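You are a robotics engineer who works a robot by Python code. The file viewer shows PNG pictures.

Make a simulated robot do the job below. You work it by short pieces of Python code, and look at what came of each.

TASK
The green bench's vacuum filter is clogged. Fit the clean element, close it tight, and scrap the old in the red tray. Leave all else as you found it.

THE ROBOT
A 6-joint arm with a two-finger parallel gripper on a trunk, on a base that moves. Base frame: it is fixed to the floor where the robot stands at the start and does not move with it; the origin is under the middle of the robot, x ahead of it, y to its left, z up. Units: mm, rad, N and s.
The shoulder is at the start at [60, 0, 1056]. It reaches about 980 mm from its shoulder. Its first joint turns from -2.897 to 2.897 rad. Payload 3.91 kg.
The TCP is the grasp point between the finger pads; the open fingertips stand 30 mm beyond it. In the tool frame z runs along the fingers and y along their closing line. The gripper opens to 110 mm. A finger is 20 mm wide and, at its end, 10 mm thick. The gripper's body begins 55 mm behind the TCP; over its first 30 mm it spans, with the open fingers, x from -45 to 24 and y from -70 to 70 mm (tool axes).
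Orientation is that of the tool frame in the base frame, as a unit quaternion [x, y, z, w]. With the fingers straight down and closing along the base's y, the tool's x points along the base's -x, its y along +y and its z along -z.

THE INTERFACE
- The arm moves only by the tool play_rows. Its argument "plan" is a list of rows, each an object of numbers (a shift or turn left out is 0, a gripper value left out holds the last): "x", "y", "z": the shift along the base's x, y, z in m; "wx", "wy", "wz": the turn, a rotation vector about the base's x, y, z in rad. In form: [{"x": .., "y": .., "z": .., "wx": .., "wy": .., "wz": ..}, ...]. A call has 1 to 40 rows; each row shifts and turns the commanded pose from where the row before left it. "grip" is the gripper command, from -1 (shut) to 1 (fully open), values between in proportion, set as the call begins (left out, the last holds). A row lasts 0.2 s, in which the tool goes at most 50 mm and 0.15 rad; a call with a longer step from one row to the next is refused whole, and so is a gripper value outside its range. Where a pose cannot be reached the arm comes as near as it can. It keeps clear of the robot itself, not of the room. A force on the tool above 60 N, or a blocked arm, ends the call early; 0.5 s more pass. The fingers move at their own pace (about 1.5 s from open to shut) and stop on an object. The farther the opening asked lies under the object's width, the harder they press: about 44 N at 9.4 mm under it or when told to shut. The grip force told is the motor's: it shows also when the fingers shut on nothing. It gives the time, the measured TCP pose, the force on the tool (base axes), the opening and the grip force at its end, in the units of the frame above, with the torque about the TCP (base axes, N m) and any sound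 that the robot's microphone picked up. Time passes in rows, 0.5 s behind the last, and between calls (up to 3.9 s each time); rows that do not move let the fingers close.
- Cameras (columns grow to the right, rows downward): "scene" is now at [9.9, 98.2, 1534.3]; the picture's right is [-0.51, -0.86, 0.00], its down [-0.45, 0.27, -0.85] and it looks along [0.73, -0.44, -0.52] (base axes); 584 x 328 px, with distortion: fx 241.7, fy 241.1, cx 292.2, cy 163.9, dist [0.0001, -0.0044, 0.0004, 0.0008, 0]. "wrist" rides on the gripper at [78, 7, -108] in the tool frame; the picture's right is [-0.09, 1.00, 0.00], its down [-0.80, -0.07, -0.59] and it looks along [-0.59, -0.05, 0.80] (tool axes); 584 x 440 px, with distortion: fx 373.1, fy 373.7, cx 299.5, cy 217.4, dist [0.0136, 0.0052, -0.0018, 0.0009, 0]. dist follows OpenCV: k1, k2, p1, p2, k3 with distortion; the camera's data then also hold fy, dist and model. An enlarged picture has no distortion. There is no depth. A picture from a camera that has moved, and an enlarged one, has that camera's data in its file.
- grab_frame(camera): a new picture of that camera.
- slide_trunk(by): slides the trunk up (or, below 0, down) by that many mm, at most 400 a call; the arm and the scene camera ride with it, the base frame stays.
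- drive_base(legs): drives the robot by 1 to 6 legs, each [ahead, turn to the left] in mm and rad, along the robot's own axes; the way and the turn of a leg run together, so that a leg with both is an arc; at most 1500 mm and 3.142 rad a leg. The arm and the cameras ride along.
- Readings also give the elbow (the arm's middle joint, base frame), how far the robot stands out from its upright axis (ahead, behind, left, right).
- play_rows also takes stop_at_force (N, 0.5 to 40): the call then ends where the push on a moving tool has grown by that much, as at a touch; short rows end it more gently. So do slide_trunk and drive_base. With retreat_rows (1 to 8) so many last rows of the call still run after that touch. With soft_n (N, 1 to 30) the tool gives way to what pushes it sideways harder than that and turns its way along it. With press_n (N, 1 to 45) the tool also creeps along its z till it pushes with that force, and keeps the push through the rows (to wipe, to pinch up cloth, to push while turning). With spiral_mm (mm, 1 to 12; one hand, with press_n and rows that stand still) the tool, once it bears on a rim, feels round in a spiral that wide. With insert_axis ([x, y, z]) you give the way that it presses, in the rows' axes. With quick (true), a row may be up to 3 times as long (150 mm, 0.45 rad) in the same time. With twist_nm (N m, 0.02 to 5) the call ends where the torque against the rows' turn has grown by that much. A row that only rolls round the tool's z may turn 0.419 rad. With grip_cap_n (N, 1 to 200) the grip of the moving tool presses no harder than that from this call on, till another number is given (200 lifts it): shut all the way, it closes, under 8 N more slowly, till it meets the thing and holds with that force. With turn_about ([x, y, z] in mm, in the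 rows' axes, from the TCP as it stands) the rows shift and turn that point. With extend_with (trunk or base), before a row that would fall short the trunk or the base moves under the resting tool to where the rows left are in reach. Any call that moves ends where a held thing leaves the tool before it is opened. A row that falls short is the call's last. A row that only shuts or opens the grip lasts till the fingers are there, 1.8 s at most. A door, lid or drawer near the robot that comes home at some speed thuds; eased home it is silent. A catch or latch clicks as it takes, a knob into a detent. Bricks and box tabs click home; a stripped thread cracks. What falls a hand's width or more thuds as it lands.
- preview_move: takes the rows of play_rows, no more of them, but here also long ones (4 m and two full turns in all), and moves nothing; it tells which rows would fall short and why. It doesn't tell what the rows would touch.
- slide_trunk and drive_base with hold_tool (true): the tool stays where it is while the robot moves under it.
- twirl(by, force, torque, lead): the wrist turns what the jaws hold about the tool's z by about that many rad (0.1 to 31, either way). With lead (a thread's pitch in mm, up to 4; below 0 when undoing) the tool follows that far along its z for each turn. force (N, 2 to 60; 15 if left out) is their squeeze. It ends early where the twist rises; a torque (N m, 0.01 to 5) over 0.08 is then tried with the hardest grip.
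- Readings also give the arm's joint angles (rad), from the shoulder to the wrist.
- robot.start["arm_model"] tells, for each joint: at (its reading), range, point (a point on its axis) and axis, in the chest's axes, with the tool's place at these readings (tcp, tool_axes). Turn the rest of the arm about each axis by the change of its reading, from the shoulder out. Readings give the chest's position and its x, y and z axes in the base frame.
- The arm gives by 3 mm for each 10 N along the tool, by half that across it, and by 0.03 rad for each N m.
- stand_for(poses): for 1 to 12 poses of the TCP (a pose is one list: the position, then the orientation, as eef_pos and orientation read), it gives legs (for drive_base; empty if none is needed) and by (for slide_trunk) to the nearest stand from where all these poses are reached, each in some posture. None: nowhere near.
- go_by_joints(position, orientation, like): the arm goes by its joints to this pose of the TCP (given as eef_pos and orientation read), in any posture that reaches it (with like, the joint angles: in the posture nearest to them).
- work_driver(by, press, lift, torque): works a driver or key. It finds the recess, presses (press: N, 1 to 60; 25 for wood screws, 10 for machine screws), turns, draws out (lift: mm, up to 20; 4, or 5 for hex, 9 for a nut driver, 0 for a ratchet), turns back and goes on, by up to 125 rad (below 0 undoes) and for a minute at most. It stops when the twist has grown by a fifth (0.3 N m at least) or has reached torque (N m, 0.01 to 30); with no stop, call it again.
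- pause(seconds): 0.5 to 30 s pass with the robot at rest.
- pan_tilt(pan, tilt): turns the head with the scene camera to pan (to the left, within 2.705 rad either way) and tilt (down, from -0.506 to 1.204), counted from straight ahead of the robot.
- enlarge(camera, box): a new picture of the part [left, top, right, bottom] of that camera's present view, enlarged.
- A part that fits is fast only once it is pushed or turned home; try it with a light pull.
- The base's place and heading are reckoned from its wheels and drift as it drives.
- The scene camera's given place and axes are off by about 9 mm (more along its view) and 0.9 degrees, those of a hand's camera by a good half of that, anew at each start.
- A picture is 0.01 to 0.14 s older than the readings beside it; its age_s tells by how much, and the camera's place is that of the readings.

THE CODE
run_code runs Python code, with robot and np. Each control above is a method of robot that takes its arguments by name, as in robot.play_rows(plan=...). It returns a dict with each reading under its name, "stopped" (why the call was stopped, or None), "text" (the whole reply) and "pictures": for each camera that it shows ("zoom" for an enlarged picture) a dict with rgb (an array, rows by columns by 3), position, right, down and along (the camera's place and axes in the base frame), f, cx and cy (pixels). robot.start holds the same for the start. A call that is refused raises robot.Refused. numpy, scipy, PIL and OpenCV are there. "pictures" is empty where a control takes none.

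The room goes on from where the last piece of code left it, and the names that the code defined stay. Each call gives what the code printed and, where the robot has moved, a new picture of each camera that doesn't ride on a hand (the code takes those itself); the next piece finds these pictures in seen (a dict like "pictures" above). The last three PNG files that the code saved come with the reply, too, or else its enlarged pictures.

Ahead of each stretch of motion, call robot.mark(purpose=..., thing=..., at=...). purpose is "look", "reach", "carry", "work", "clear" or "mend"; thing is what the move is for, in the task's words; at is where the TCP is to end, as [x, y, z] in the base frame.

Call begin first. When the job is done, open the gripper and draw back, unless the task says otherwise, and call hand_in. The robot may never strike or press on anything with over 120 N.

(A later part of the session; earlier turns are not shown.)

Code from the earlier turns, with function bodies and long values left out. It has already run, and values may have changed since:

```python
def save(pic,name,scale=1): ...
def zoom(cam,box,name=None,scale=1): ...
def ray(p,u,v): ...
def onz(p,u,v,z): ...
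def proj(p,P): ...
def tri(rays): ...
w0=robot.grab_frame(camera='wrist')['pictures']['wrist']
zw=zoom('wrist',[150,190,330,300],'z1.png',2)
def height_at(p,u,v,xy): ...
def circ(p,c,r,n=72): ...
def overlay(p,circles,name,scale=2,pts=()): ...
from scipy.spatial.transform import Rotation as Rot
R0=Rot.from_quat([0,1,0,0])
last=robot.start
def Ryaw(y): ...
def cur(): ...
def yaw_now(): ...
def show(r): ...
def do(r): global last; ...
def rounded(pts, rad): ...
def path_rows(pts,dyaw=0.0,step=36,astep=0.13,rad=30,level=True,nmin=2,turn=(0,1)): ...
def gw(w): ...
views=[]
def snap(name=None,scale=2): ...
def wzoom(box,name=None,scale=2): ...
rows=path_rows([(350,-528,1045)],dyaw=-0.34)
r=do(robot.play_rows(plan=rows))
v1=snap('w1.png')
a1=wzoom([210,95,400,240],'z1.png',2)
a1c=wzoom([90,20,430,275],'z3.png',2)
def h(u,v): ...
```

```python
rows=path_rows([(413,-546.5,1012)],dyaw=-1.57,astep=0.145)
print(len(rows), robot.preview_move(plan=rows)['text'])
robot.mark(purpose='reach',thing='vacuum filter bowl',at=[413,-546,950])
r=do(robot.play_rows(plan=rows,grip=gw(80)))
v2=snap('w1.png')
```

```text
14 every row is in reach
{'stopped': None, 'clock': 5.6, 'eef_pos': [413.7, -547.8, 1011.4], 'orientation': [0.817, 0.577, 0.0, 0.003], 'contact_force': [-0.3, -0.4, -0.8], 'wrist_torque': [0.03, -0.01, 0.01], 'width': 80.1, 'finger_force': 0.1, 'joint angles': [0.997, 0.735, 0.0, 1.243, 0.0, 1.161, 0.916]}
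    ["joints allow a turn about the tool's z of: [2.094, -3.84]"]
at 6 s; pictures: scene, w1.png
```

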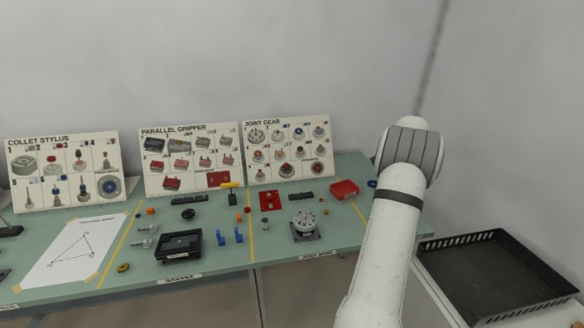

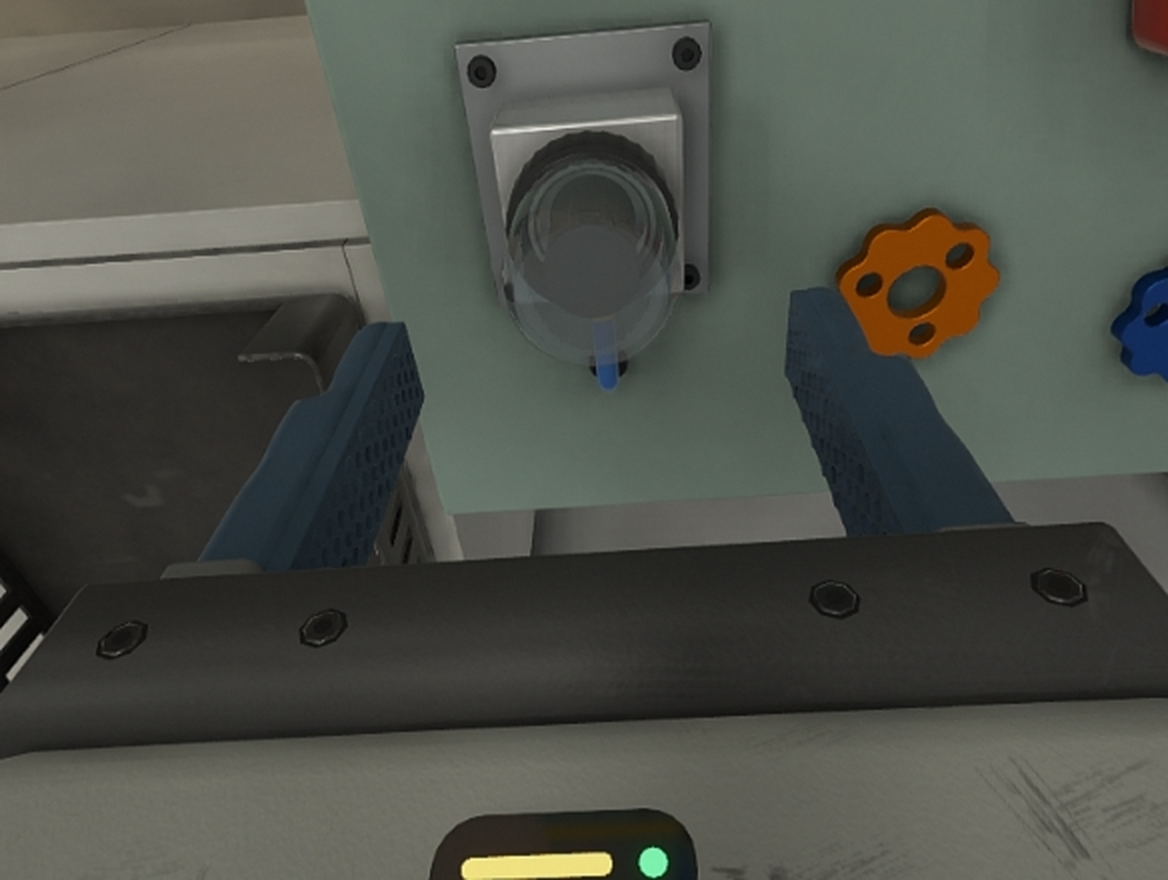

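```python
a2=wzoom([205,5,385,200],'z1.png',2)
a2b=wzoom([380,90,520,200],'z2.png',2)
a2c=wzoom([140,130,280,240],'z3.png',2)
print({k:v for k,v in a2.items() if k!='rgb'})
print(last['text'])
```

```text
{'position': array([ 447.1, -474. , 1119.2]), 'right': array([ 0.9093, -0.4162,  0.0034]), 'down': array([-0.3356, -0.7283,  0.5975]), 'along': array([-0.2462, -0.5444, -0.8019]), 'f': 855.5, 'cx': 302.2, 'cy': 482.3, 'age_s': 0.037, 'tcp': array([ 413.7, -547.8, 1011.4]), 'R': Rotation.from_matrix(array([[ 0.3344262 ,  0.94241559,  0.00346052],
                            [ 0.94241559, -0.33440821, -0.00489991],
                            [-0.00346052,  0.00489991, -0.99998201]])), 'width': 80.1}
clock: 5.6
eef_pos: [413.7, -547.8, 1011.4]
orientation: [0.817, 0.577, 0.0, 0.003]
contact_force: [-0.3, -0.4, -0.8]
wrist_torque: [0.03, -0.01, 0.01]
width: 80.1
finger_force: 0.1
joint angles: [0.997, 0.735, 0.0, 1.243, 0.0, 1.161, 0.916]
elbow: [220.3, -248.4, 1327.0]
joints allow a turn about the tool's z of: [2.094, -3.84]
trunk travel left (down, up): [-481.0, 129.0]
robot x, y, heading: [1.3, 0.0, -0.002]
stands out: [475.0, 260.0, 263.0, 601.0]
chest position: [0.3, 0.0, 1056.0]
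chest axes: [[1.0, 0.0001, 0.0001], [-0.0001, 1.0, -0.0001], [-0.0001, 0.0001, 1.0]]
head pan, tilt: [-0.539, 0.546]
at 6 s; pictures: z1.png, z2.png, z3.png
```

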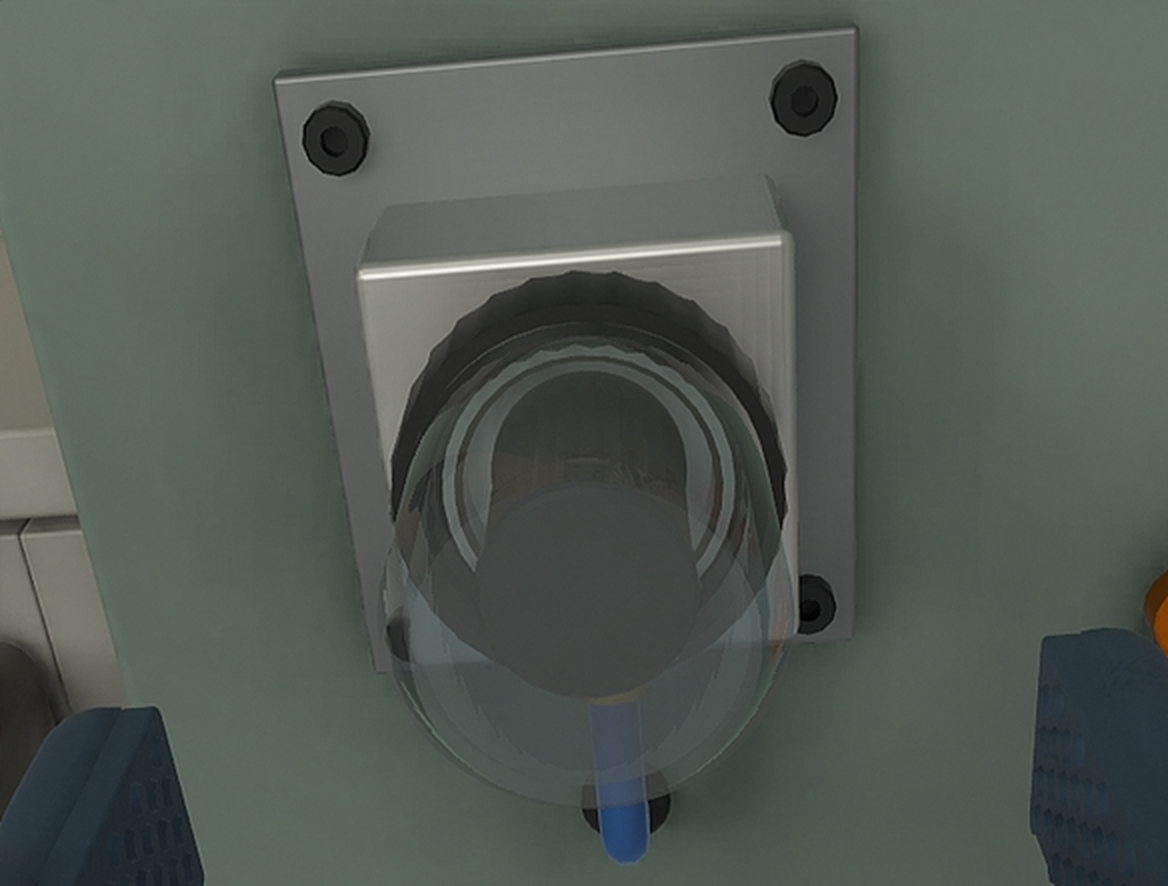

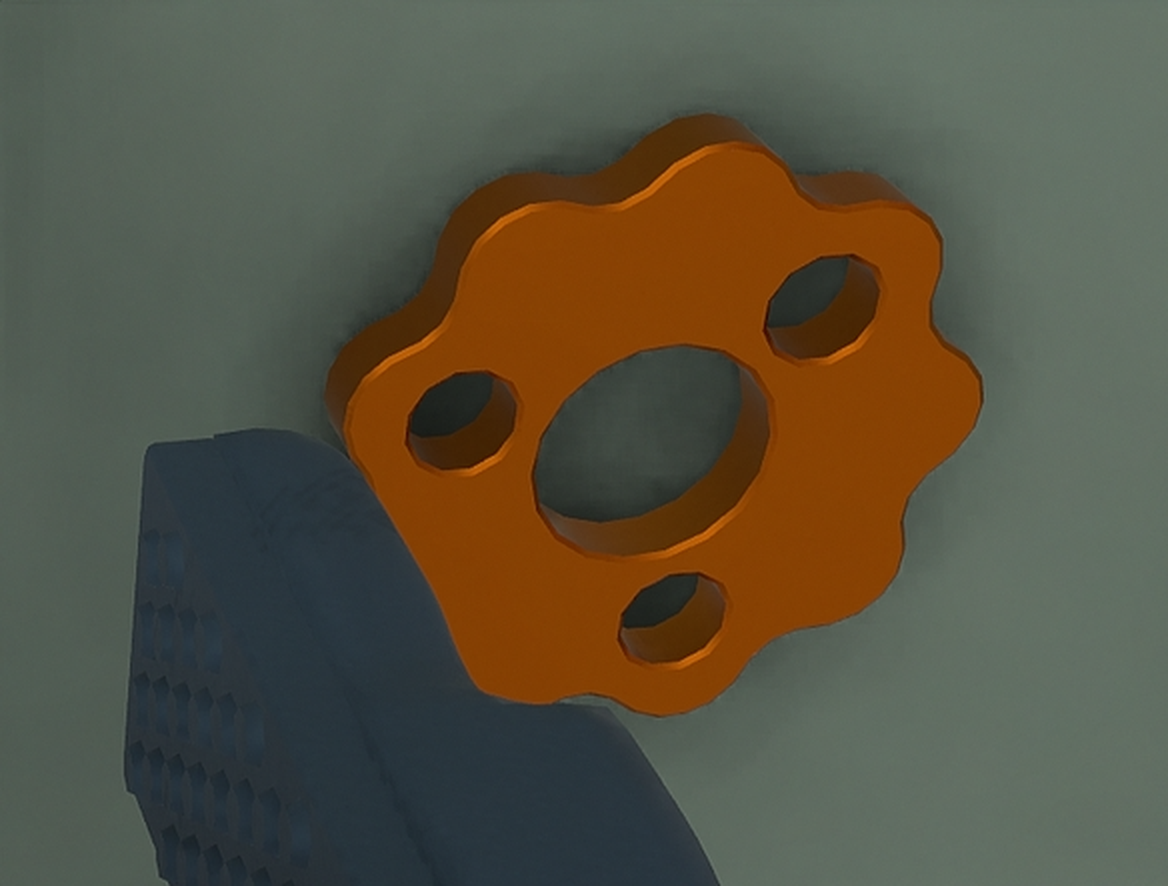

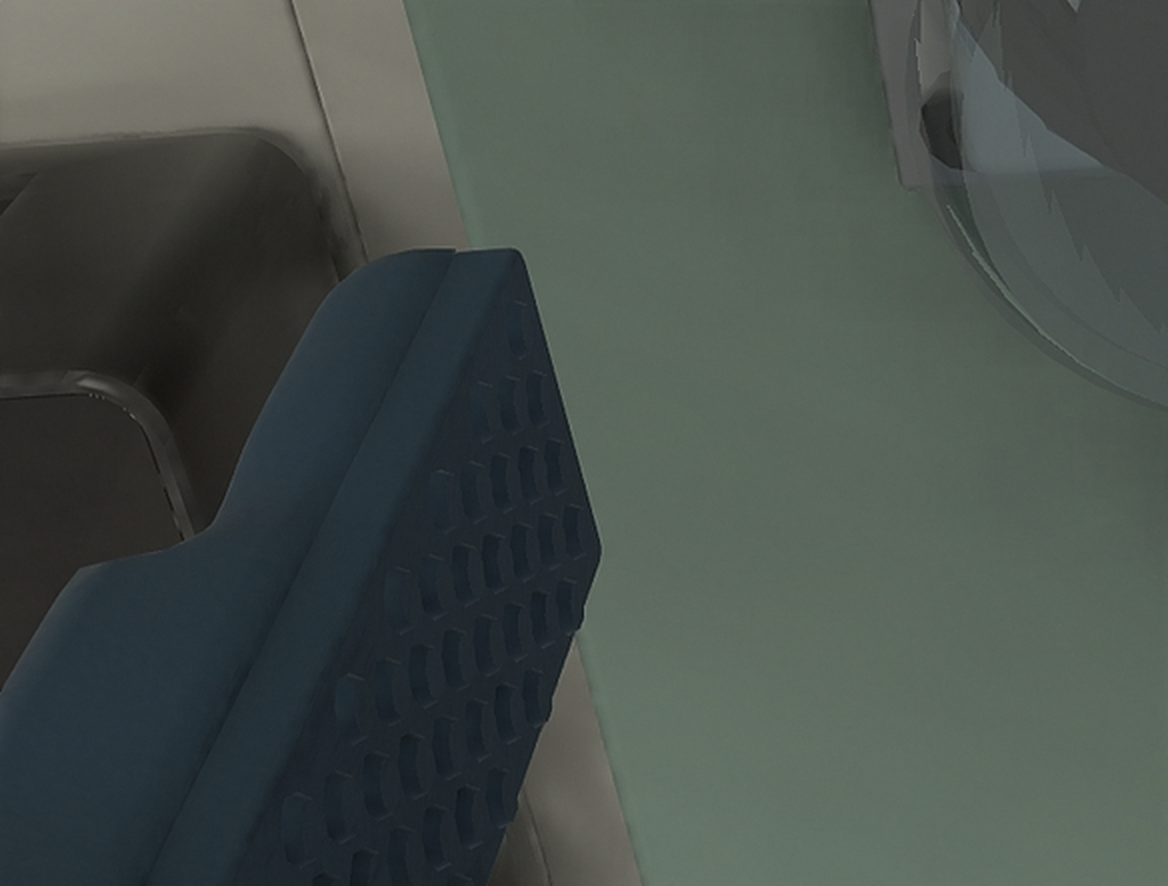

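```python
from scipy.optimize import least_squares
zw=dict(zw); zw['tcp']=np.array(robot.start['eef_pos']); zw['R']=R0; zw['width']=110.2
def camR(p): return np.array([p['right'],p['down'],p['along']]).T
# nominal mount
ms=[(p['R'].inv().apply(p['position']-p['tcp']), p['R'].inv()*Rot.from_matrix(camR(p))) for p in (zw,a1,a2)]
for t,R in ms: print(t.round(2),R.as_rotvec().round(4))
tm=np.mean([m[0] for m in ms],0); Rm=Rot.from_rotvec(np.mean([m[1].as_rotvec() for m in ms],0))
def fix(p,c,dp=None):
    q=dict(p); Rc=Rot.from_matrix(camR(p)); Rt=Rc*Rm.inv()
    M=(Rc*Rot.from_rotvec(c[3:6])).as_matrix()
    q['position']=np.array(p['position'])+Rt.apply(c[:3])
    if dp is not None:
        q['position']=q['position']+dp[:3]; M=Rot.from_rotvec(dp[3:]).as_matrix()@M
    q['right'],q['down'],q['along']=M.T; return q
def toolpose(p):
    Rt=Rot.from_matrix(camR(p))*Rm.inv(); return np.array(p['position'])-Rt.apply(tm),Rt
obs=[(zw,0,'Y1',(965,557),1.5),(zw,0,'Y2',(1008,565),1.5),(zw,0,'sFR',(329,666),2),
(a1,1,'sFR',(321,176),1.5),(a1,1,'sFL',(881,137),1.5),(a1,1,'sBR',(378,585),1.5),(a1,1,'sBL',(877,553),1.5),(a1,1,'et',(625,674),4),(a1,1,'bFL',(823,275),4),
(a1c,1,'Y1',(1061,91),1.5),(a1c,1,'Y2',(1100,89),1.5),(a1c,1,'H1',(620,780),1.5),(a1c,1,'H2',(556,840),1.5),(a1c,1,'H3',(660,853),1.5),
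(a2,2,'sFL',(335,141),1.5),(a2,2,'sBL',(805,100),1.5),(a2,2,'sBR',(810,607),2),(a2,2,'et',(587,594),4),(a2,2,'bFL',(364,273),4),
(a2b,2,'H1',(462,421),2),(a2b,2,'H3',(823,309),2),(a2b,2,'H2',(673,620),2)]
fobs=[(a2c,1,-1,(521,250),6),(a2c,-1,-1,(601,552),6),(a2b,1,1,(146,445),6),(a2b,-1,1,(125,785),10),
(v1,1,-1,(334,328),2),(v1,-1,-1,(360,401),2),(v1,1,1,(865,285),2),(v1,-1,1,(854,365),3)]
levels=[['sFR','sFL','sBR','sBL'],['H1','H2','H3'],['Y1','Y2']]
def BA(obs,fobs,usef=True):
    names=sorted({o[2] for o in obs}); nv=max(o[1] for o in obs)+1
    X0=np.array([tri([ray(o[0],*h(*o[3])) for o in obs if o[2]==n])[0] for n in names])
    def res(x):
        c=x[:6]; fa,fz,fw=x[6:9]; dp=x[9:9+6*nv].reshape(nv,6); X=dict(zip(names,x[9+6*nv:].reshape(-1,3)))
        r=[c[:3]/3.5,c[3:]/0.006,[(fa-9.5)/1,(fz-30)/0.7,fw/0.5],(dp[:,:3]/0.25).ravel(),(dp[:,3:]/0.0007).ravel()]
        for p,k,n,uv,sg in obs: r.append((proj(fix(p,c,dp[k]),X[n])-h(*uv))/(sg/2))
        if usef:
            for p,sx,sy,uv,sg in fobs:
                t,Rt=toolpose(p); r.append((proj(fix(p,c),t+Rt.apply([sx*fa,sy*(p['width']/2+fw),fz]))-h(*uv))/(sg/2)/1.5)
        for L in levels:
            zs=np.array([X[n][2] for n in L if n in X]); r.append((zs-zs.mean())/0.1)
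        return np.concatenate([np.ravel(a) for a in r])
    s=least_squares(res,np.r_[np.zeros(6),9.5,30,0,np.zeros(6*nv),X0.ravel()],x_scale='jac')
    sd=np.sqrt(np.diag(np.linalg.inv(s.jac.T@s.jac)))
    X=dict(zip(names,s.x[9+6*nv:].reshape(-1,3))); SD=dict(zip(names,sd[9+6*nv:].reshape(-1,3)))
    print('cost',2*s.cost,'cal',s.x[:3].round(2),s.x[3:6].round(4),'sd',sd[:6].round(4),'fing',s.x[6:9].round(2))
    for n in names: print(' ',n,X[n].round(2),SD[n].round(2))
    print(' centre',np.mean([X[n] for n in levels[0]],0).round(2))
    return s.x[:6],X
np.set_printoptions(suppress=True,linewidth=150)
BA(obs,fobs,False)
cal,X=BA(obs,fobs,True)
```

```text
[  78.1    6.5 -106.6] [-0.4803 -0.5257  1.5972]
[  78.2     7.09 -107.24] [-0.482  -0.5244  1.5965]
[  80.35    7.33 -108.04] [-0.4808 -0.5281  1.5964]
cost 5.41602487166311 cal [2.8  0.59 0.01] [ 0.0013 -0.0006 -0.0066] sd [0.9874 0.8081 3.5    0.003  0.0026 0.0029] fing [ 9.5 30.  -0. ]
  H1 [ 489.63 -622.68  863.69] [0.85 0.74 4.01]
  H2 [ 503.58 -651.69  863.69] [0.96 0.87 4.01]
  H3 [ 521.46 -625.04  863.69] [1.04 0.8  4.01]
  Y1 [ 360.02 -452.56  856.08] [0.72 0.65 3.79]
  Y2 [ 362.84 -444.91  856.07] [0.73 0.67 3.79]
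  bFL [ 396.53 -512.37  893.73] [0.57 0.6  3.89]
  et [ 412.78 -546.04  937.63] [0.57 0.56 3.75]
  sBL [ 454.81 -522.43  864.96] [0.62 0.58 3.86]
  sBR [ 430.   -591.93  864.97] [0.54 0.48 3.85]
  sFL [ 394.76 -500.9   864.98] [0.47 0.55 3.85]
  sFR [ 369.89 -570.24  864.97] [0.39 0.41 3.85]
 centre [ 412.36 -546.38  864.97]
cost 12.776505985009221 cal [ 1.65  0.97 -4.37] [ 0.0017 -0.0029 -0.0055] sd [0.7768 0.4315 1.182  0.0029 0.002  0.0025] fing [ 9.71 30.17  0.48]
  H1 [ 488.87 -622.81  869.4 ] [0.69 0.71 1.72]
  H2 [ 502.67 -651.67  869.4 ] [0.79 0.83 1.72]
  H3 [ 520.5  -625.21  869.4 ] [0.86 0.76 1.72]
  Y1 [ 360.61 -453.23  861.04] [0.64 0.53 1.52]
  Y2 [ 363.44 -445.61  861.03] [0.65 0.55 1.52]
  bFL [ 396.56 -512.92  899.37] [0.51 0.53 1.53]
  et [ 412.7  -546.42  943.08] [0.48 0.53 1.31]
  sBL [ 454.48 -523.08  870.64] [0.49 0.48 1.37]
  sBR [ 429.69 -592.15  870.64] [0.44 0.45 1.37]
  sFL [ 394.81 -501.53  870.65] [0.39 0.45 1.37]
  sFR [ 369.92 -570.46  870.63] [0.35 0.4  1.37]
 centre [ 412.22 -546.81  870.64]
at 6 s; pictures: none, as the robot has not moved
```

```python
am=robot.start['arm_model']
def FK(r):
    q=r['joint angles']; p=np.array(am['tcp'],float); A=np.array(am['tool_axes'],float).T
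    for i in reversed(range(7)):
        ax=np.array(am['axis'][i]); 
        if not ax.any(): continue
        Rj=Rot.from_rotvec(ax/np.linalg.norm(ax)*(q[i]-am['at'][i])); pt=np.array(am['point'][i])
        p=Rj.apply(p-pt)+pt; A=Rj.as_matrix()@A
    C=np.array(r['chest axes']).T
    return C@p+np.array(r['chest position']), C@A
for rr,pp in ((robot.start,zw),(dict(last,**{'joint angles':[1.07,0.576,0,1.428,-0.002,1.136,-0.731]}),a1),(last,a2)):
    p,A=FK(rr); print(p.round(2),A[:,2].round(4),(A.T@(pp['position']-p)).round(2), toolpose(pp)[0].round(2), toolpose(pp)[1].apply([0,0,1]).round(4))
print(v2['position'],a2['position'],a2b['position'],v1['position'],a1['position'],robot.start['pictures']['wrist']['position'],w0['position'])
C=np.array([412.4,-546.6])
cs=[((*C,900),25),((*C,912),25),((*C,943),12.6),((*C,950),22.5),((*C,956),20)]
overlay(fix(a1,cal),cs,'z1.png');overlay(fix(a2,cal),cs,'z2.png')
```

```text
[ 139.76 -431.8  1071.51] [-0.0002  0.0015 -1.    ] [  78.88    6.56 -107.16] [ 139.7  -432.41 1071.35] [-0.0008 -0.0001 -1.    ]
[ 348.74 -527.78 1045.07] [-0.0007 -0.0023 -1.    ] [  78.53    7.72 -107.76] [ 349.43 -526.89 1045.51] [-0.0002 -0.0005 -1.    ]
[ 413.94 -546.89 1010.78] [ 0.0015 -0.0022 -1.    ] [  79.63    7.01 -108.53] [ 414.31 -546.58 1012.24] [ 0.0018 -0.0055 -1.    ]
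[ 447.1 -474.  1119.2] [ 447.1 -474.  1119.2] [ 447.1 -474.  1119.2] [ 277.3 -494.2 1152.8] [ 277.3 -494.2 1152.8] [  60.9 -425.4 1178.7] [  60.9 -425.4 1178.7]
at 6 s; pictures: z1.png, z2.png
```

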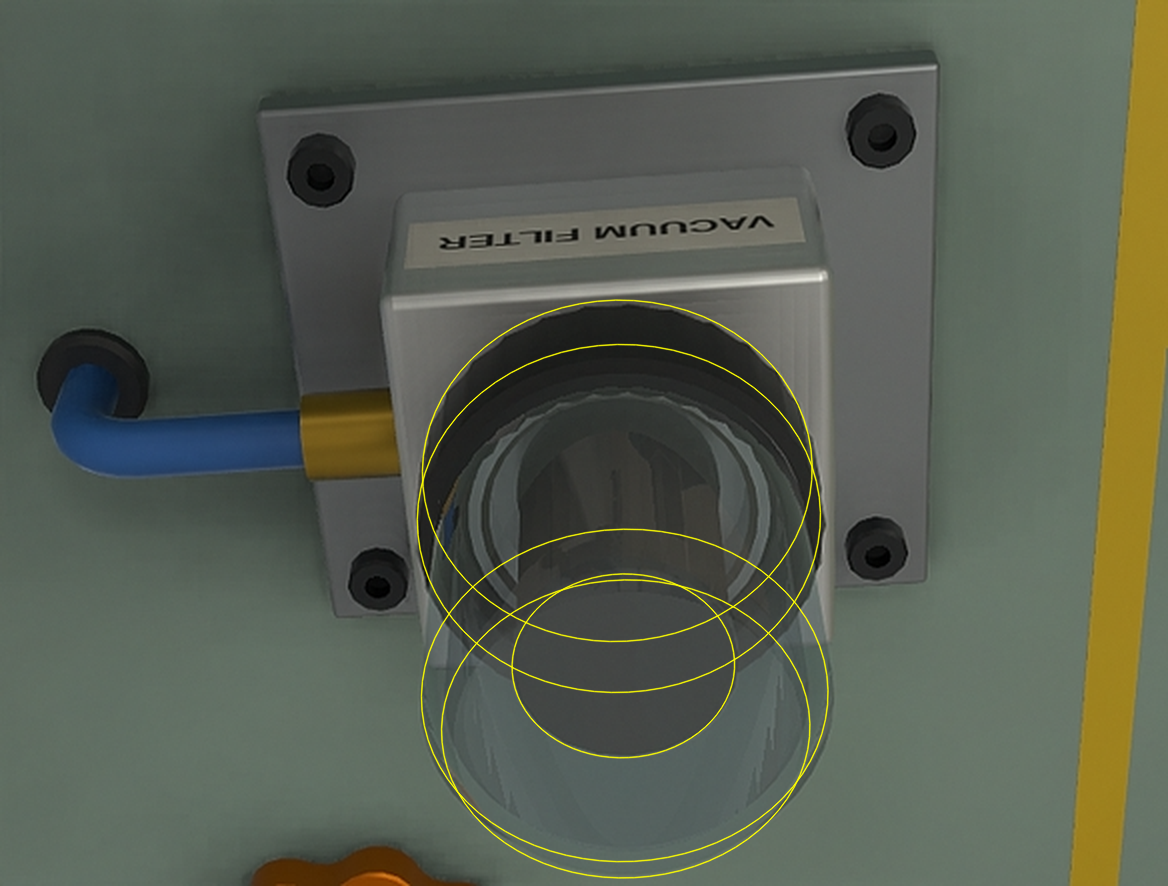

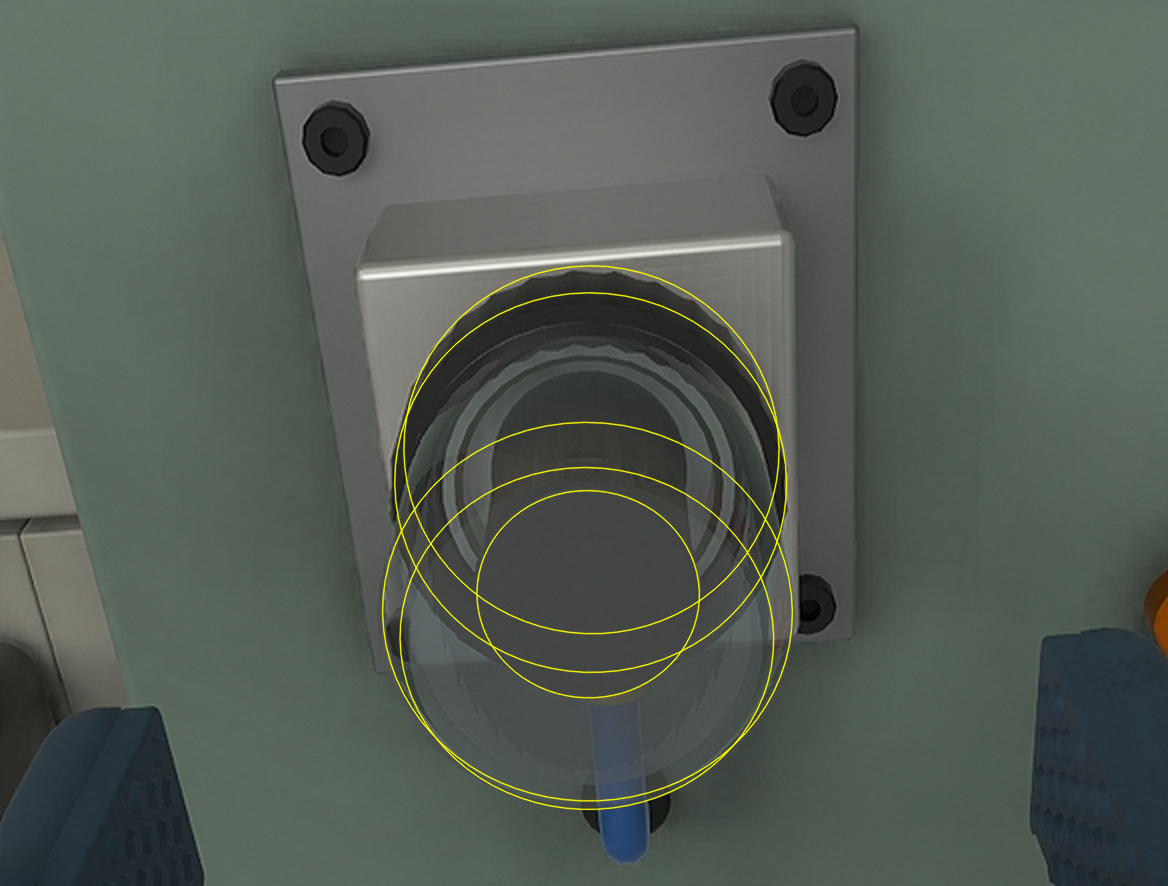

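```python
def est():
    # mean of the independent noisy pose readings
    p=robot.grab_frame(camera='wrist')['pictures']['wrist']
    a,Ra=cur(); b,A=FK(last); c,Rc=toolpose(p)
    R=Rot.concatenate([Ra,Rot.from_matrix(A),Rc]).mean()
    return (a+b+c)/3,R
def path_rows(pts,dyaw=0.0,step=36,astep=0.14,rad=30,level=False,nmin=2,turn=(0,1),start=None):
    p,R=est()
    if start is not None: p=np.array(start,float)
    P=rounded([p]+list(pts),rad)
    s=np.r_[0,np.cumsum(np.linalg.norm(np.diff(P,axis=0),axis=1))]; L=s[-1]
    zt=R.apply([0,0,1]); tilt=np.cross(zt,[0,0,-1]) if level else np.zeros(3)
    for n in range(nmin,41):
        k=np.arange(n)+0.5; m=min(3,n/2)
        w=np.minimum(1,np.minimum(k,n-k)/m+0.1); u=np.r_[0,np.cumsum(w)]/w.sum()
        a=np.clip((u-turn[0])/(turn[1]-turn[0]),0,1)
        if np.diff(u).max()*L<=step and np.diff(a).max()*abs(dyaw)<=astep: break
    Q=np.array([np.interp(u*L,s,P[:,i]) for i in range(3)]).T
    Rs=[Rot.from_rotvec([0,0,dyaw*ai])*Rot.from_rotvec(tilt*ui)*R for ai,ui in zip(a,u)]
    rows=[]
    for i in range(n):
        d=(Q[i+1]-Q[i])/1000; w=(Rs[i+1]*Rs[i].inv()).as_rotvec()
        rows.append(dict(x=float(d[0]),y=float(d[1]),z=float(d[2]),wx=float(w[0]),wy=float(w[1]),wz=float(w[2])))
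    return rows
def pe():
    p,R=est(); print('est',p.round(2),R.apply([0,0,1]).round(4),'yaw',round(yaw_now(),3)); return p
pe()
robot.mark(purpose='reach',thing='vacuum filter bowl',at=[412.4,-546.6,950])
r=do(robot.play_rows(plan=path_rows([(*C,950)],step=20,level=True),grip=gw(56)))
pe()
v3=snap('w1.png')
a3=wzoom([190,50,410,270])
cs=[((*C,901),25),((*C,915.5),25),((*C,943),12.6),((*C,950),22.5)]
overlay(fix(a3,cal),cs,'z1.png'); save(a3,'z2.png',2)
```

```text
est [ 413.98 -547.09 1011.47] [ 0.0022 -0.0042 -1.    ] yaw -1.913
{'stopped': None, 'clock': 7.3, 'eef_pos': [412.9, -547.7, 949.7], 'orientation': [0.818, 0.576, 0.002, -0.002], 'contact_force': [0.3, 0.5, 0.2], 'wrist_torque': [-0.03, -0.01, 0.01], 'width': 55.9, 'finger_force': 0.1, 'joint angles': [1.0, 0.799, 0.0, 1.295, 0.003, 1.051, 0.911]}
    ["joints allow a turn about the tool's z of: [2.094, -3.84]"]
est [ 413.44 -548.04  950.53] [ 0.0004  0.0049 -1.    ] yaw -1.911
at 7 s; pictures: scene, w1.png, z1.png, z2.png
```

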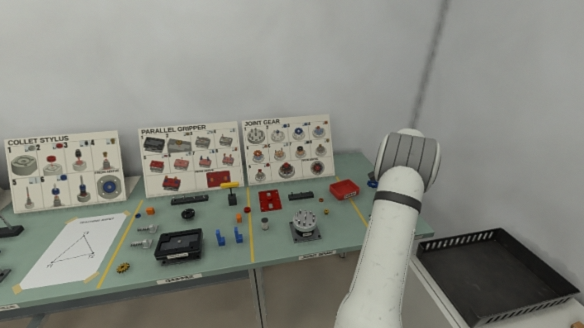

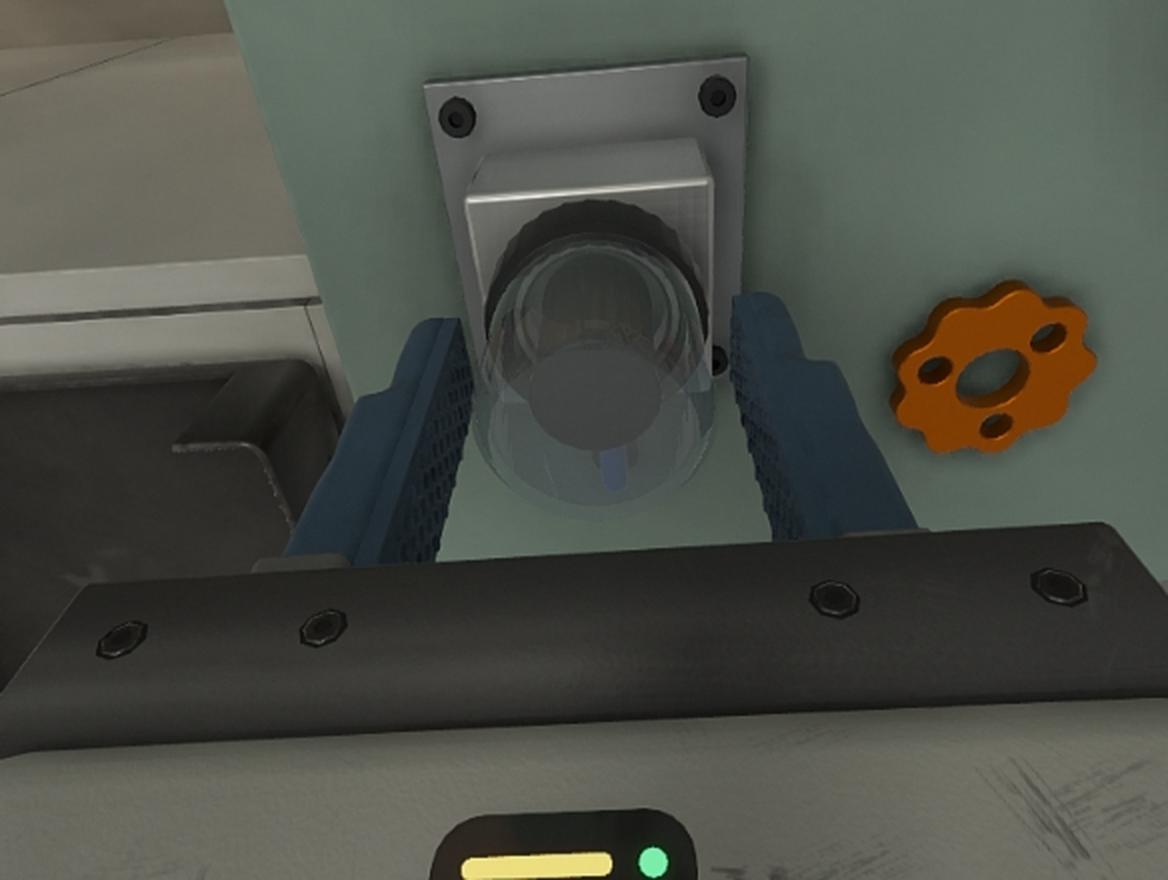

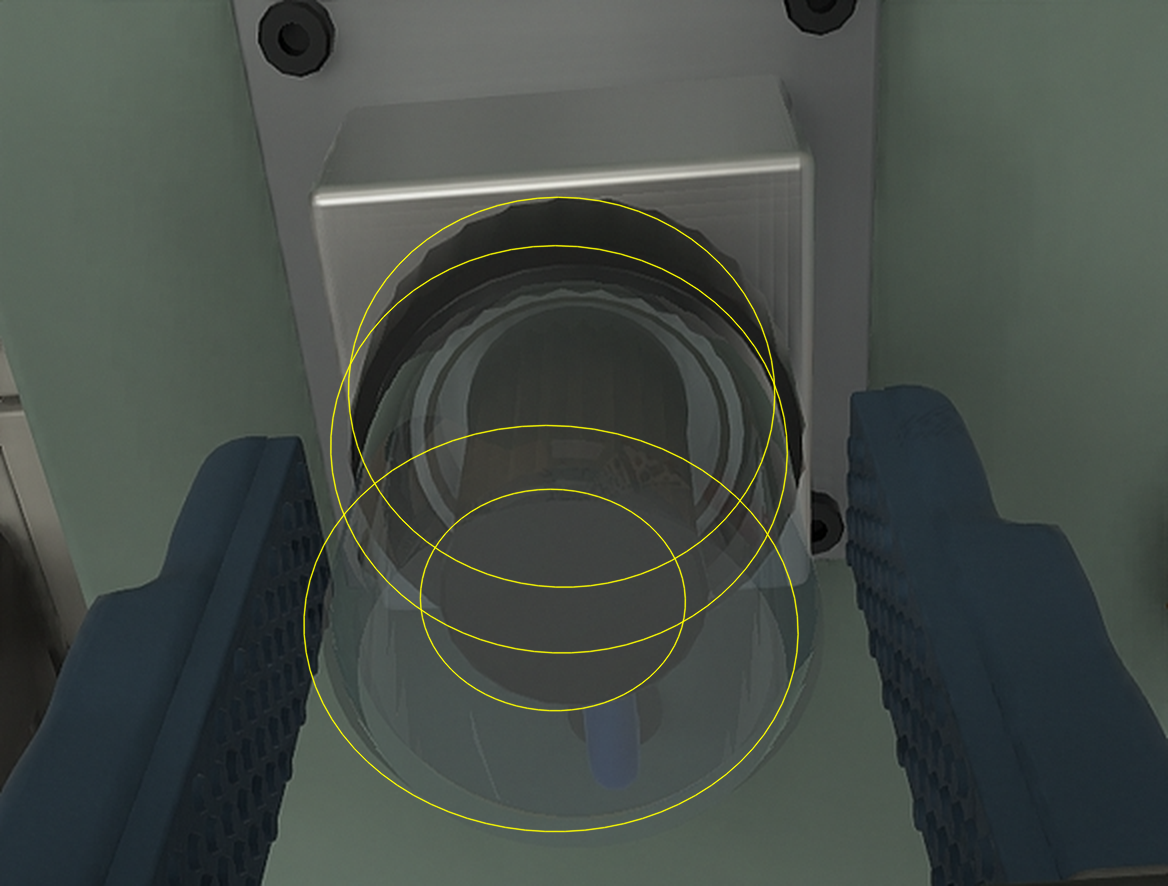

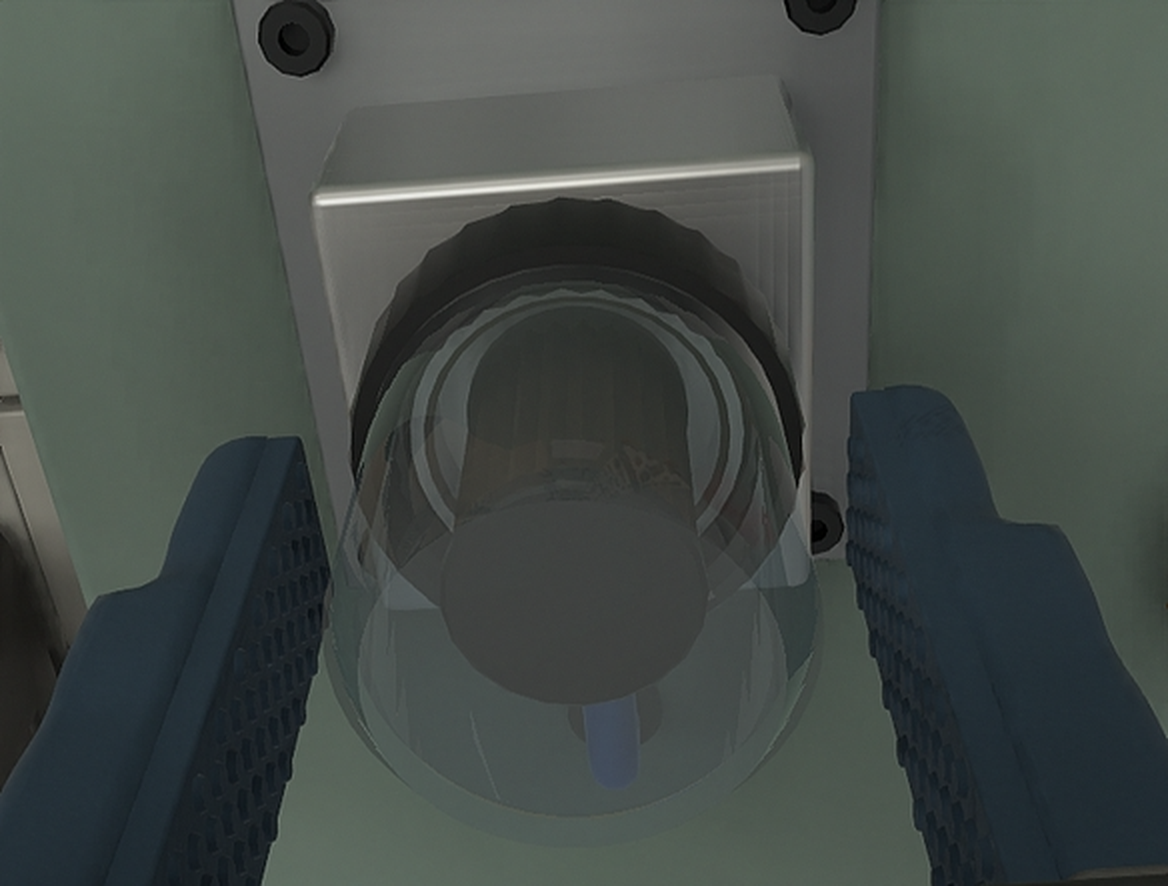

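```python
a3a=wzoom([205,20,385,200],'z1.png',2)
a3b=wzoom([430,130,570,240],'z2.png',2)
a3c=wzoom([215,135,385,215],'z3.png',2)
E3=est()
```

```text
at 7 s; pictures: z1.png, z2.png, z3.png
```

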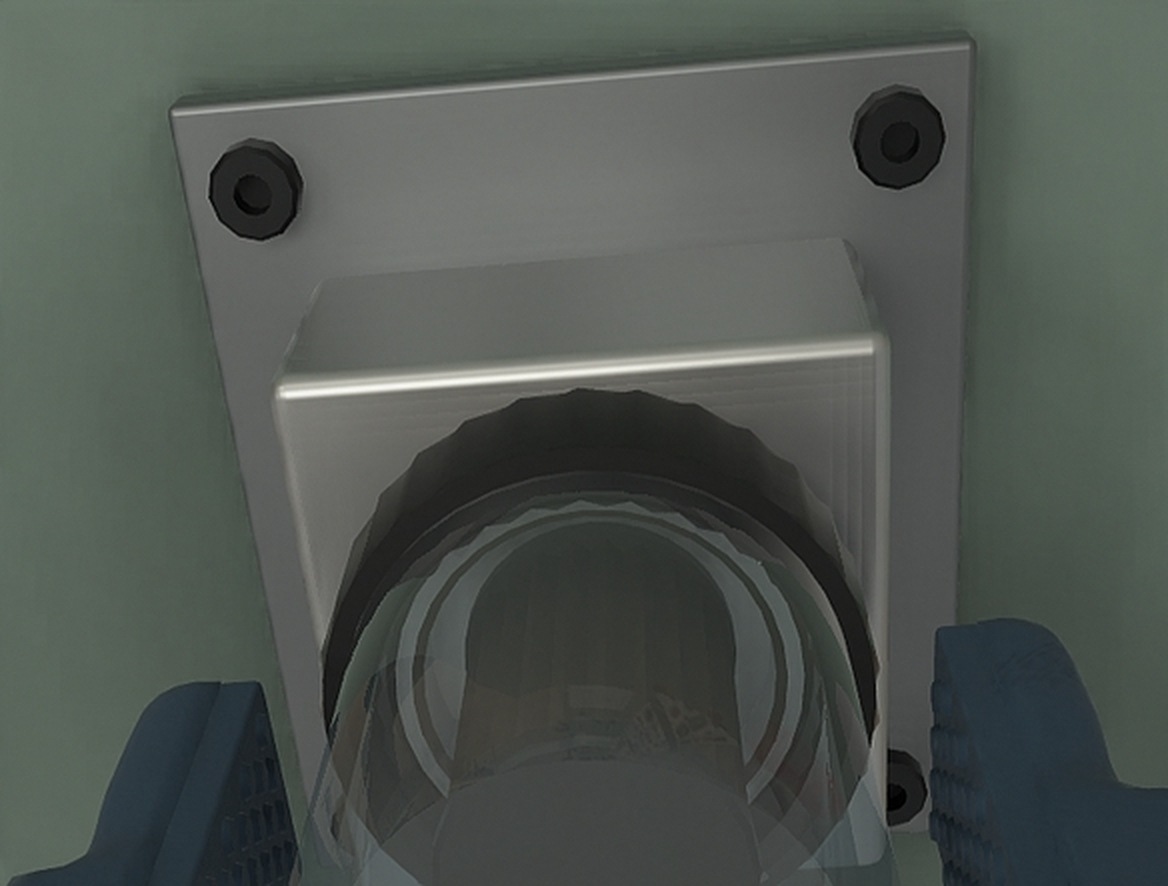

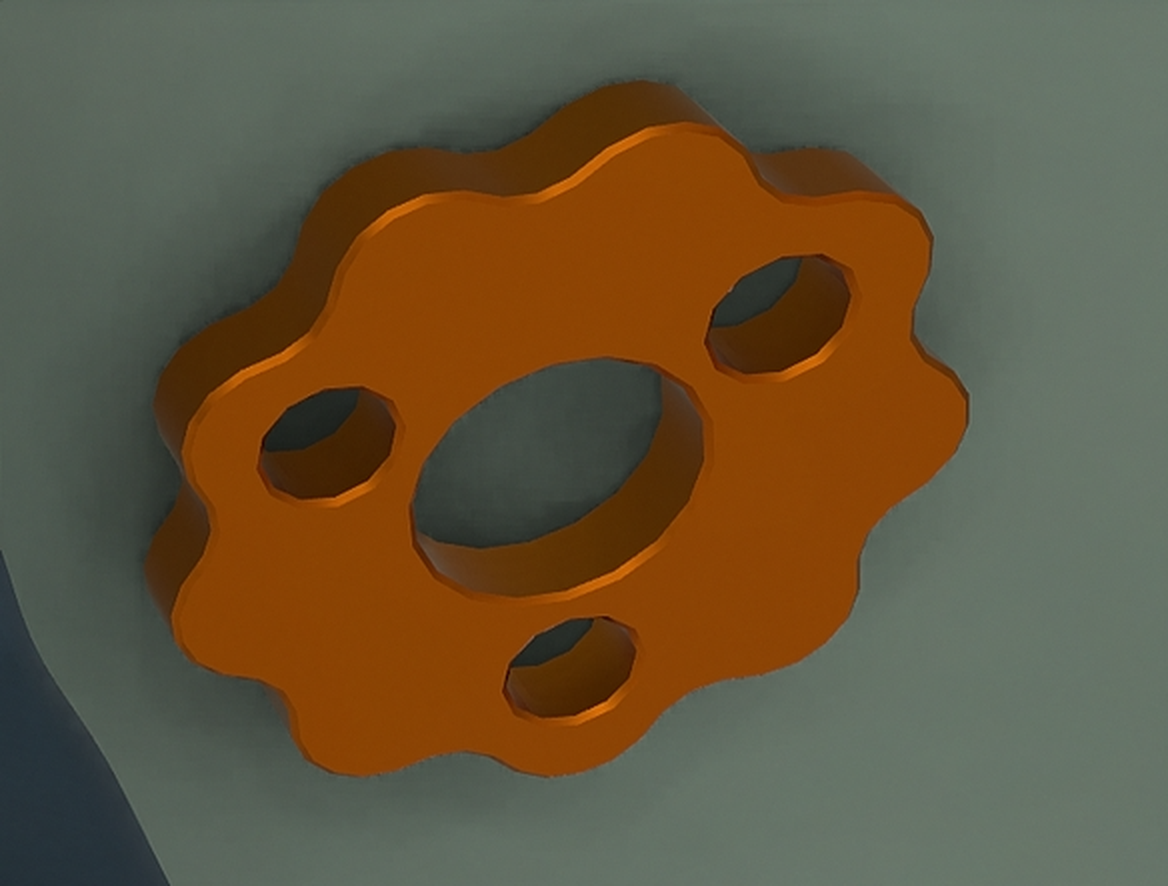

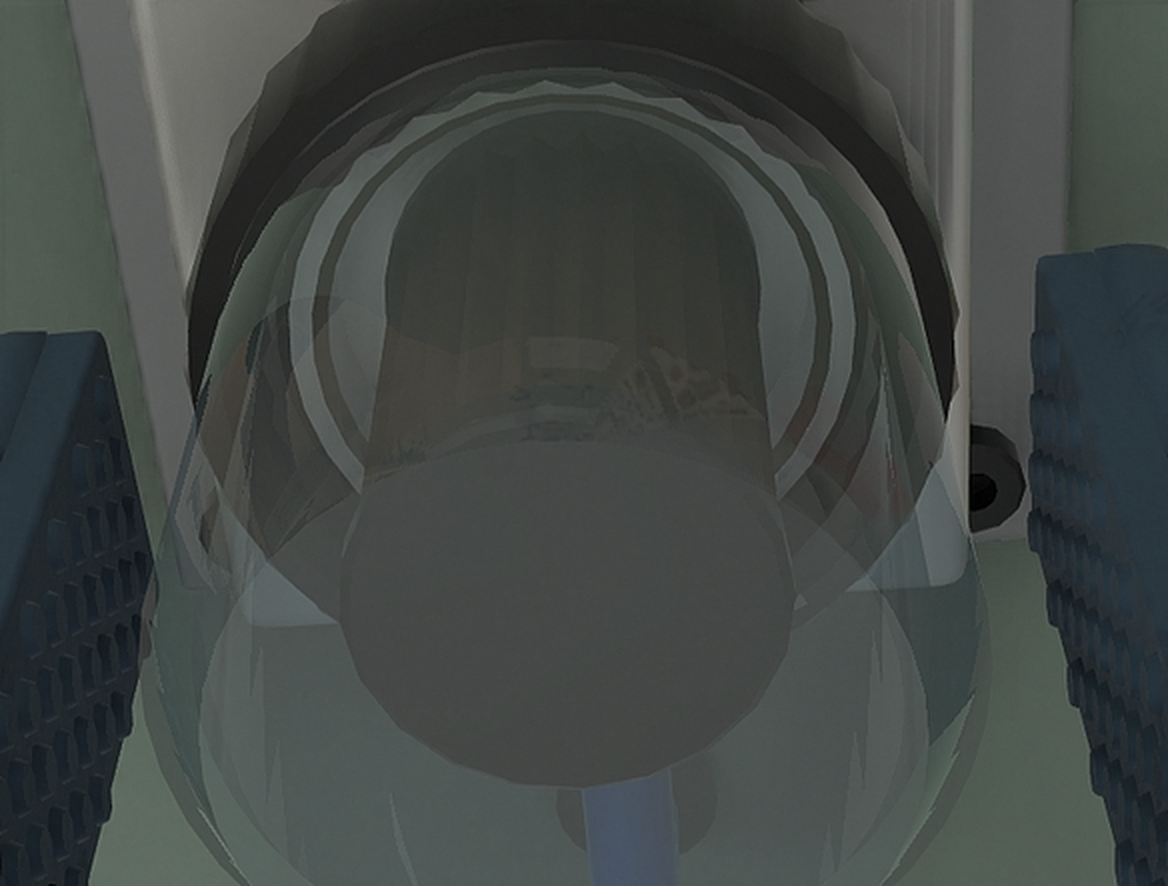

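```python
tm=np.array([78.4,7.0,-107.8])
priors={0:(np.array([139.3,-432.1,1071.9]),R0,0.3,0.0007),
        1:(np.array([349.3,-527.5,1045.2]),Ryaw(-0.339),0.6,0.0015),
        2:(np.array([414.0,-547.1,1011.4]),Rot.from_rotvec([-0.001,-0.001,0])*Ryaw(-1.912),0.6,0.002),
        3:(np.array([413.1,-547.6,950.3]),E3[1],0.6,0.002)}
obs+= [(a3a,3,'sFL',(252,194),1.5),(a3a,3,'sBL',(900,141),1.5),(a3a,3,'sBR',(895,794),2.5),(a3b,3,'H1',(329,444),2),(a3b,3,'H3',(780,316),2),(a3b,3,'H2',(571,669),2),(a3c,3,'et',(568,624),6)]
obs=[o for o in obs if o[2]!='bFL']
fobs+=[(a3c,1,-1,(102,332),6),(a3c,-1,-1,(159,582),8),(a3c,1,1,(1037,257),6)]
def campose(p,t,R,c):
    q=dict(p); q['position']=t+R.apply(tm+c[:3]); M=(R*Rm*Rot.from_rotvec(c[3:6])).as_matrix()
    q['right'],q['down'],q['along']=M.T; return q
def BA2(obs,fobs,priors,usef=True):
    names=sorted({o[2] for o in obs}); nv=len(priors)
    X0=np.array([X[n] if n in X else tri([ray(o[0],*h(*o[3])) for o in obs if o[2]==n])[0] for n in names])
    def poses(dp): return {k:(priors[k][0]+dp[k,:3],Rot.from_rotvec(dp[k,3:])*priors[k][1]) for k in priors}
    def res(x):
        c=x[:6]; fa,fz,fw=x[6:9]; dp=x[9:9+6*nv].reshape(nv,6); X=dict(zip(names,x[9+6*nv:].reshape(-1,3))); T=poses(dp)
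        r=[c[:3]/3.5,c[3:]/0.006,[(fa-9.5)/1,(fz-30)/0.7,fw/0.5]]+[np.r_[dp[k,:3]/priors[k][2],dp[k,3:]/priors[k][3]] for k in priors]
        for p,k,n,uv,sg in obs: r.append((proj(campose(p,*T[k],c),X[n])-h(*uv))/(sg/2))
        if usef:
            for p,sx,sy,uv,sg in fobs:
                r.append((proj(campose(p,np.zeros(3),Rot.identity(),c),[sx*fa,sy*(p['width']/2+fw),fz])-h(*uv))/(sg/2)/1.5)
        for L in levels:
            zs=np.array([X[n][2] for n in L if n in X]); r.append((zs-zs.mean())/0.1)
        cc=np.mean([X[n] for n in levels[0]],0)
        r.append((X['sFL']+X['sBR']-X['sFR']-X['sBL'])[:2]/0.1)
        r.append([(np.linalg.norm(X['sFL']-X['sBR'])-np.linalg.norm(X['sFR']-X['sBL']))/0.1])
        r.append((X['et']-cc)[:2]/0.2)
        return np.concatenate([np.ravel(a) for a in r])
    s=least_squares(res,np.r_[np.zeros(6),9.5,30,0,np.zeros(6*nv),X0.ravel()],x_scale='jac')
    sd=np.sqrt(np.diag(np.linalg.inv(s.jac.T@s.jac)))
    XX=dict(zip(names,s.x[9+6*nv:].reshape(-1,3))); T=poses(s.x[9:9+6*nv].reshape(nv,6))
    print('cost',round(2*s.cost,1),'cal',s.x[:3].round(2),s.x[3:6].round(4),'sd',sd[:6].round(4),'fing',s.x[6:9].round(2))
    cc=np.mean([XX[n] for n in levels[0]],0)
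    print(' centre',cc.round(2),'et',XX['et'].round(2),'bench',XX['Y1'][2].round(2),'screw pitch',np.linalg.norm(XX['sFL']-XX['sFR']).round(2),np.linalg.norm(XX['sFL']-XX['sBL']).round(2))
    for k in T: print('  view',k,T[k][0].round(2),T[k][1].apply([0,0,1]).round(4))
    return s.x[:6],XX,T
_=BA2(obs,fobs,priors,False)
cal,X,T=BA2(obs,fobs,priors)
C=np.mean([X[n] for n in levels[0]],0)[:2]
print('axis in tool',T[3][1].inv().apply(np.r_[C,935]-T[3][0]))
cs=[((*C,901),25),((*C,915.5),25),((*C,X['et'][2]),12.6),((*C,950),22.5)]
overlay(campose(a3,*T[3],cal),cs,'z1.png')
```

```text
cost 9.4 cal [2.34 0.72 0.02] [ 0.0031 -0.0009 -0.0017] sd [1.1496 0.9356 3.4991 0.0027 0.0027 0.0032] fing [ 9.5 30.   0. ]
 centre [ 412.8  -546.79  864.7 ] et [ 412.83 -546.75  937.9 ] bench 855.64 screw pitch 73.73 63.9
  view 0 [ 139.32 -432.1  1071.9 ] [ 0. -0. -1.]
  view 1 [ 349.14 -527.48 1045.15] [-0.     -0.0002 -1.    ]
  view 2 [ 414.43 -547.06 1011.65] [ 0.002  -0.0006 -1.    ]
  view 3 [ 412.74 -547.65  950.1 ] [-0.0002  0.0049 -1.    ]
cost 14.9 cal [ 1.39  0.65 -3.5 ] [ 0.0037 -0.002  -0.0015] sd [0.7782 0.3903 1.2251 0.0026 0.002  0.0025] fing [ 9.55 30.14  0.37]
 centre [ 412.5  -547.13  869.08] et [ 412.55 -547.09  942.08] bench 859.69 screw pitch 73.43 63.64
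  view 0 [ 139.35 -432.14 1071.92] [ 0.0001 -0.0001 -1.    ]
  view 1 [ 348.86 -527.41 1045.01] [-0.0004  0.     -1.    ]
  view 2 [ 414.54 -547.06 1011.57] [ 0.0022 -0.0006 -1.    ]
  view 3 [ 412.82 -547.58  950.22] [ 0.0001  0.0048 -1.    ]
axis in tool [ 0.25020296 -0.42153892 15.21939798]
at 7 s; pictures: z1.png
```

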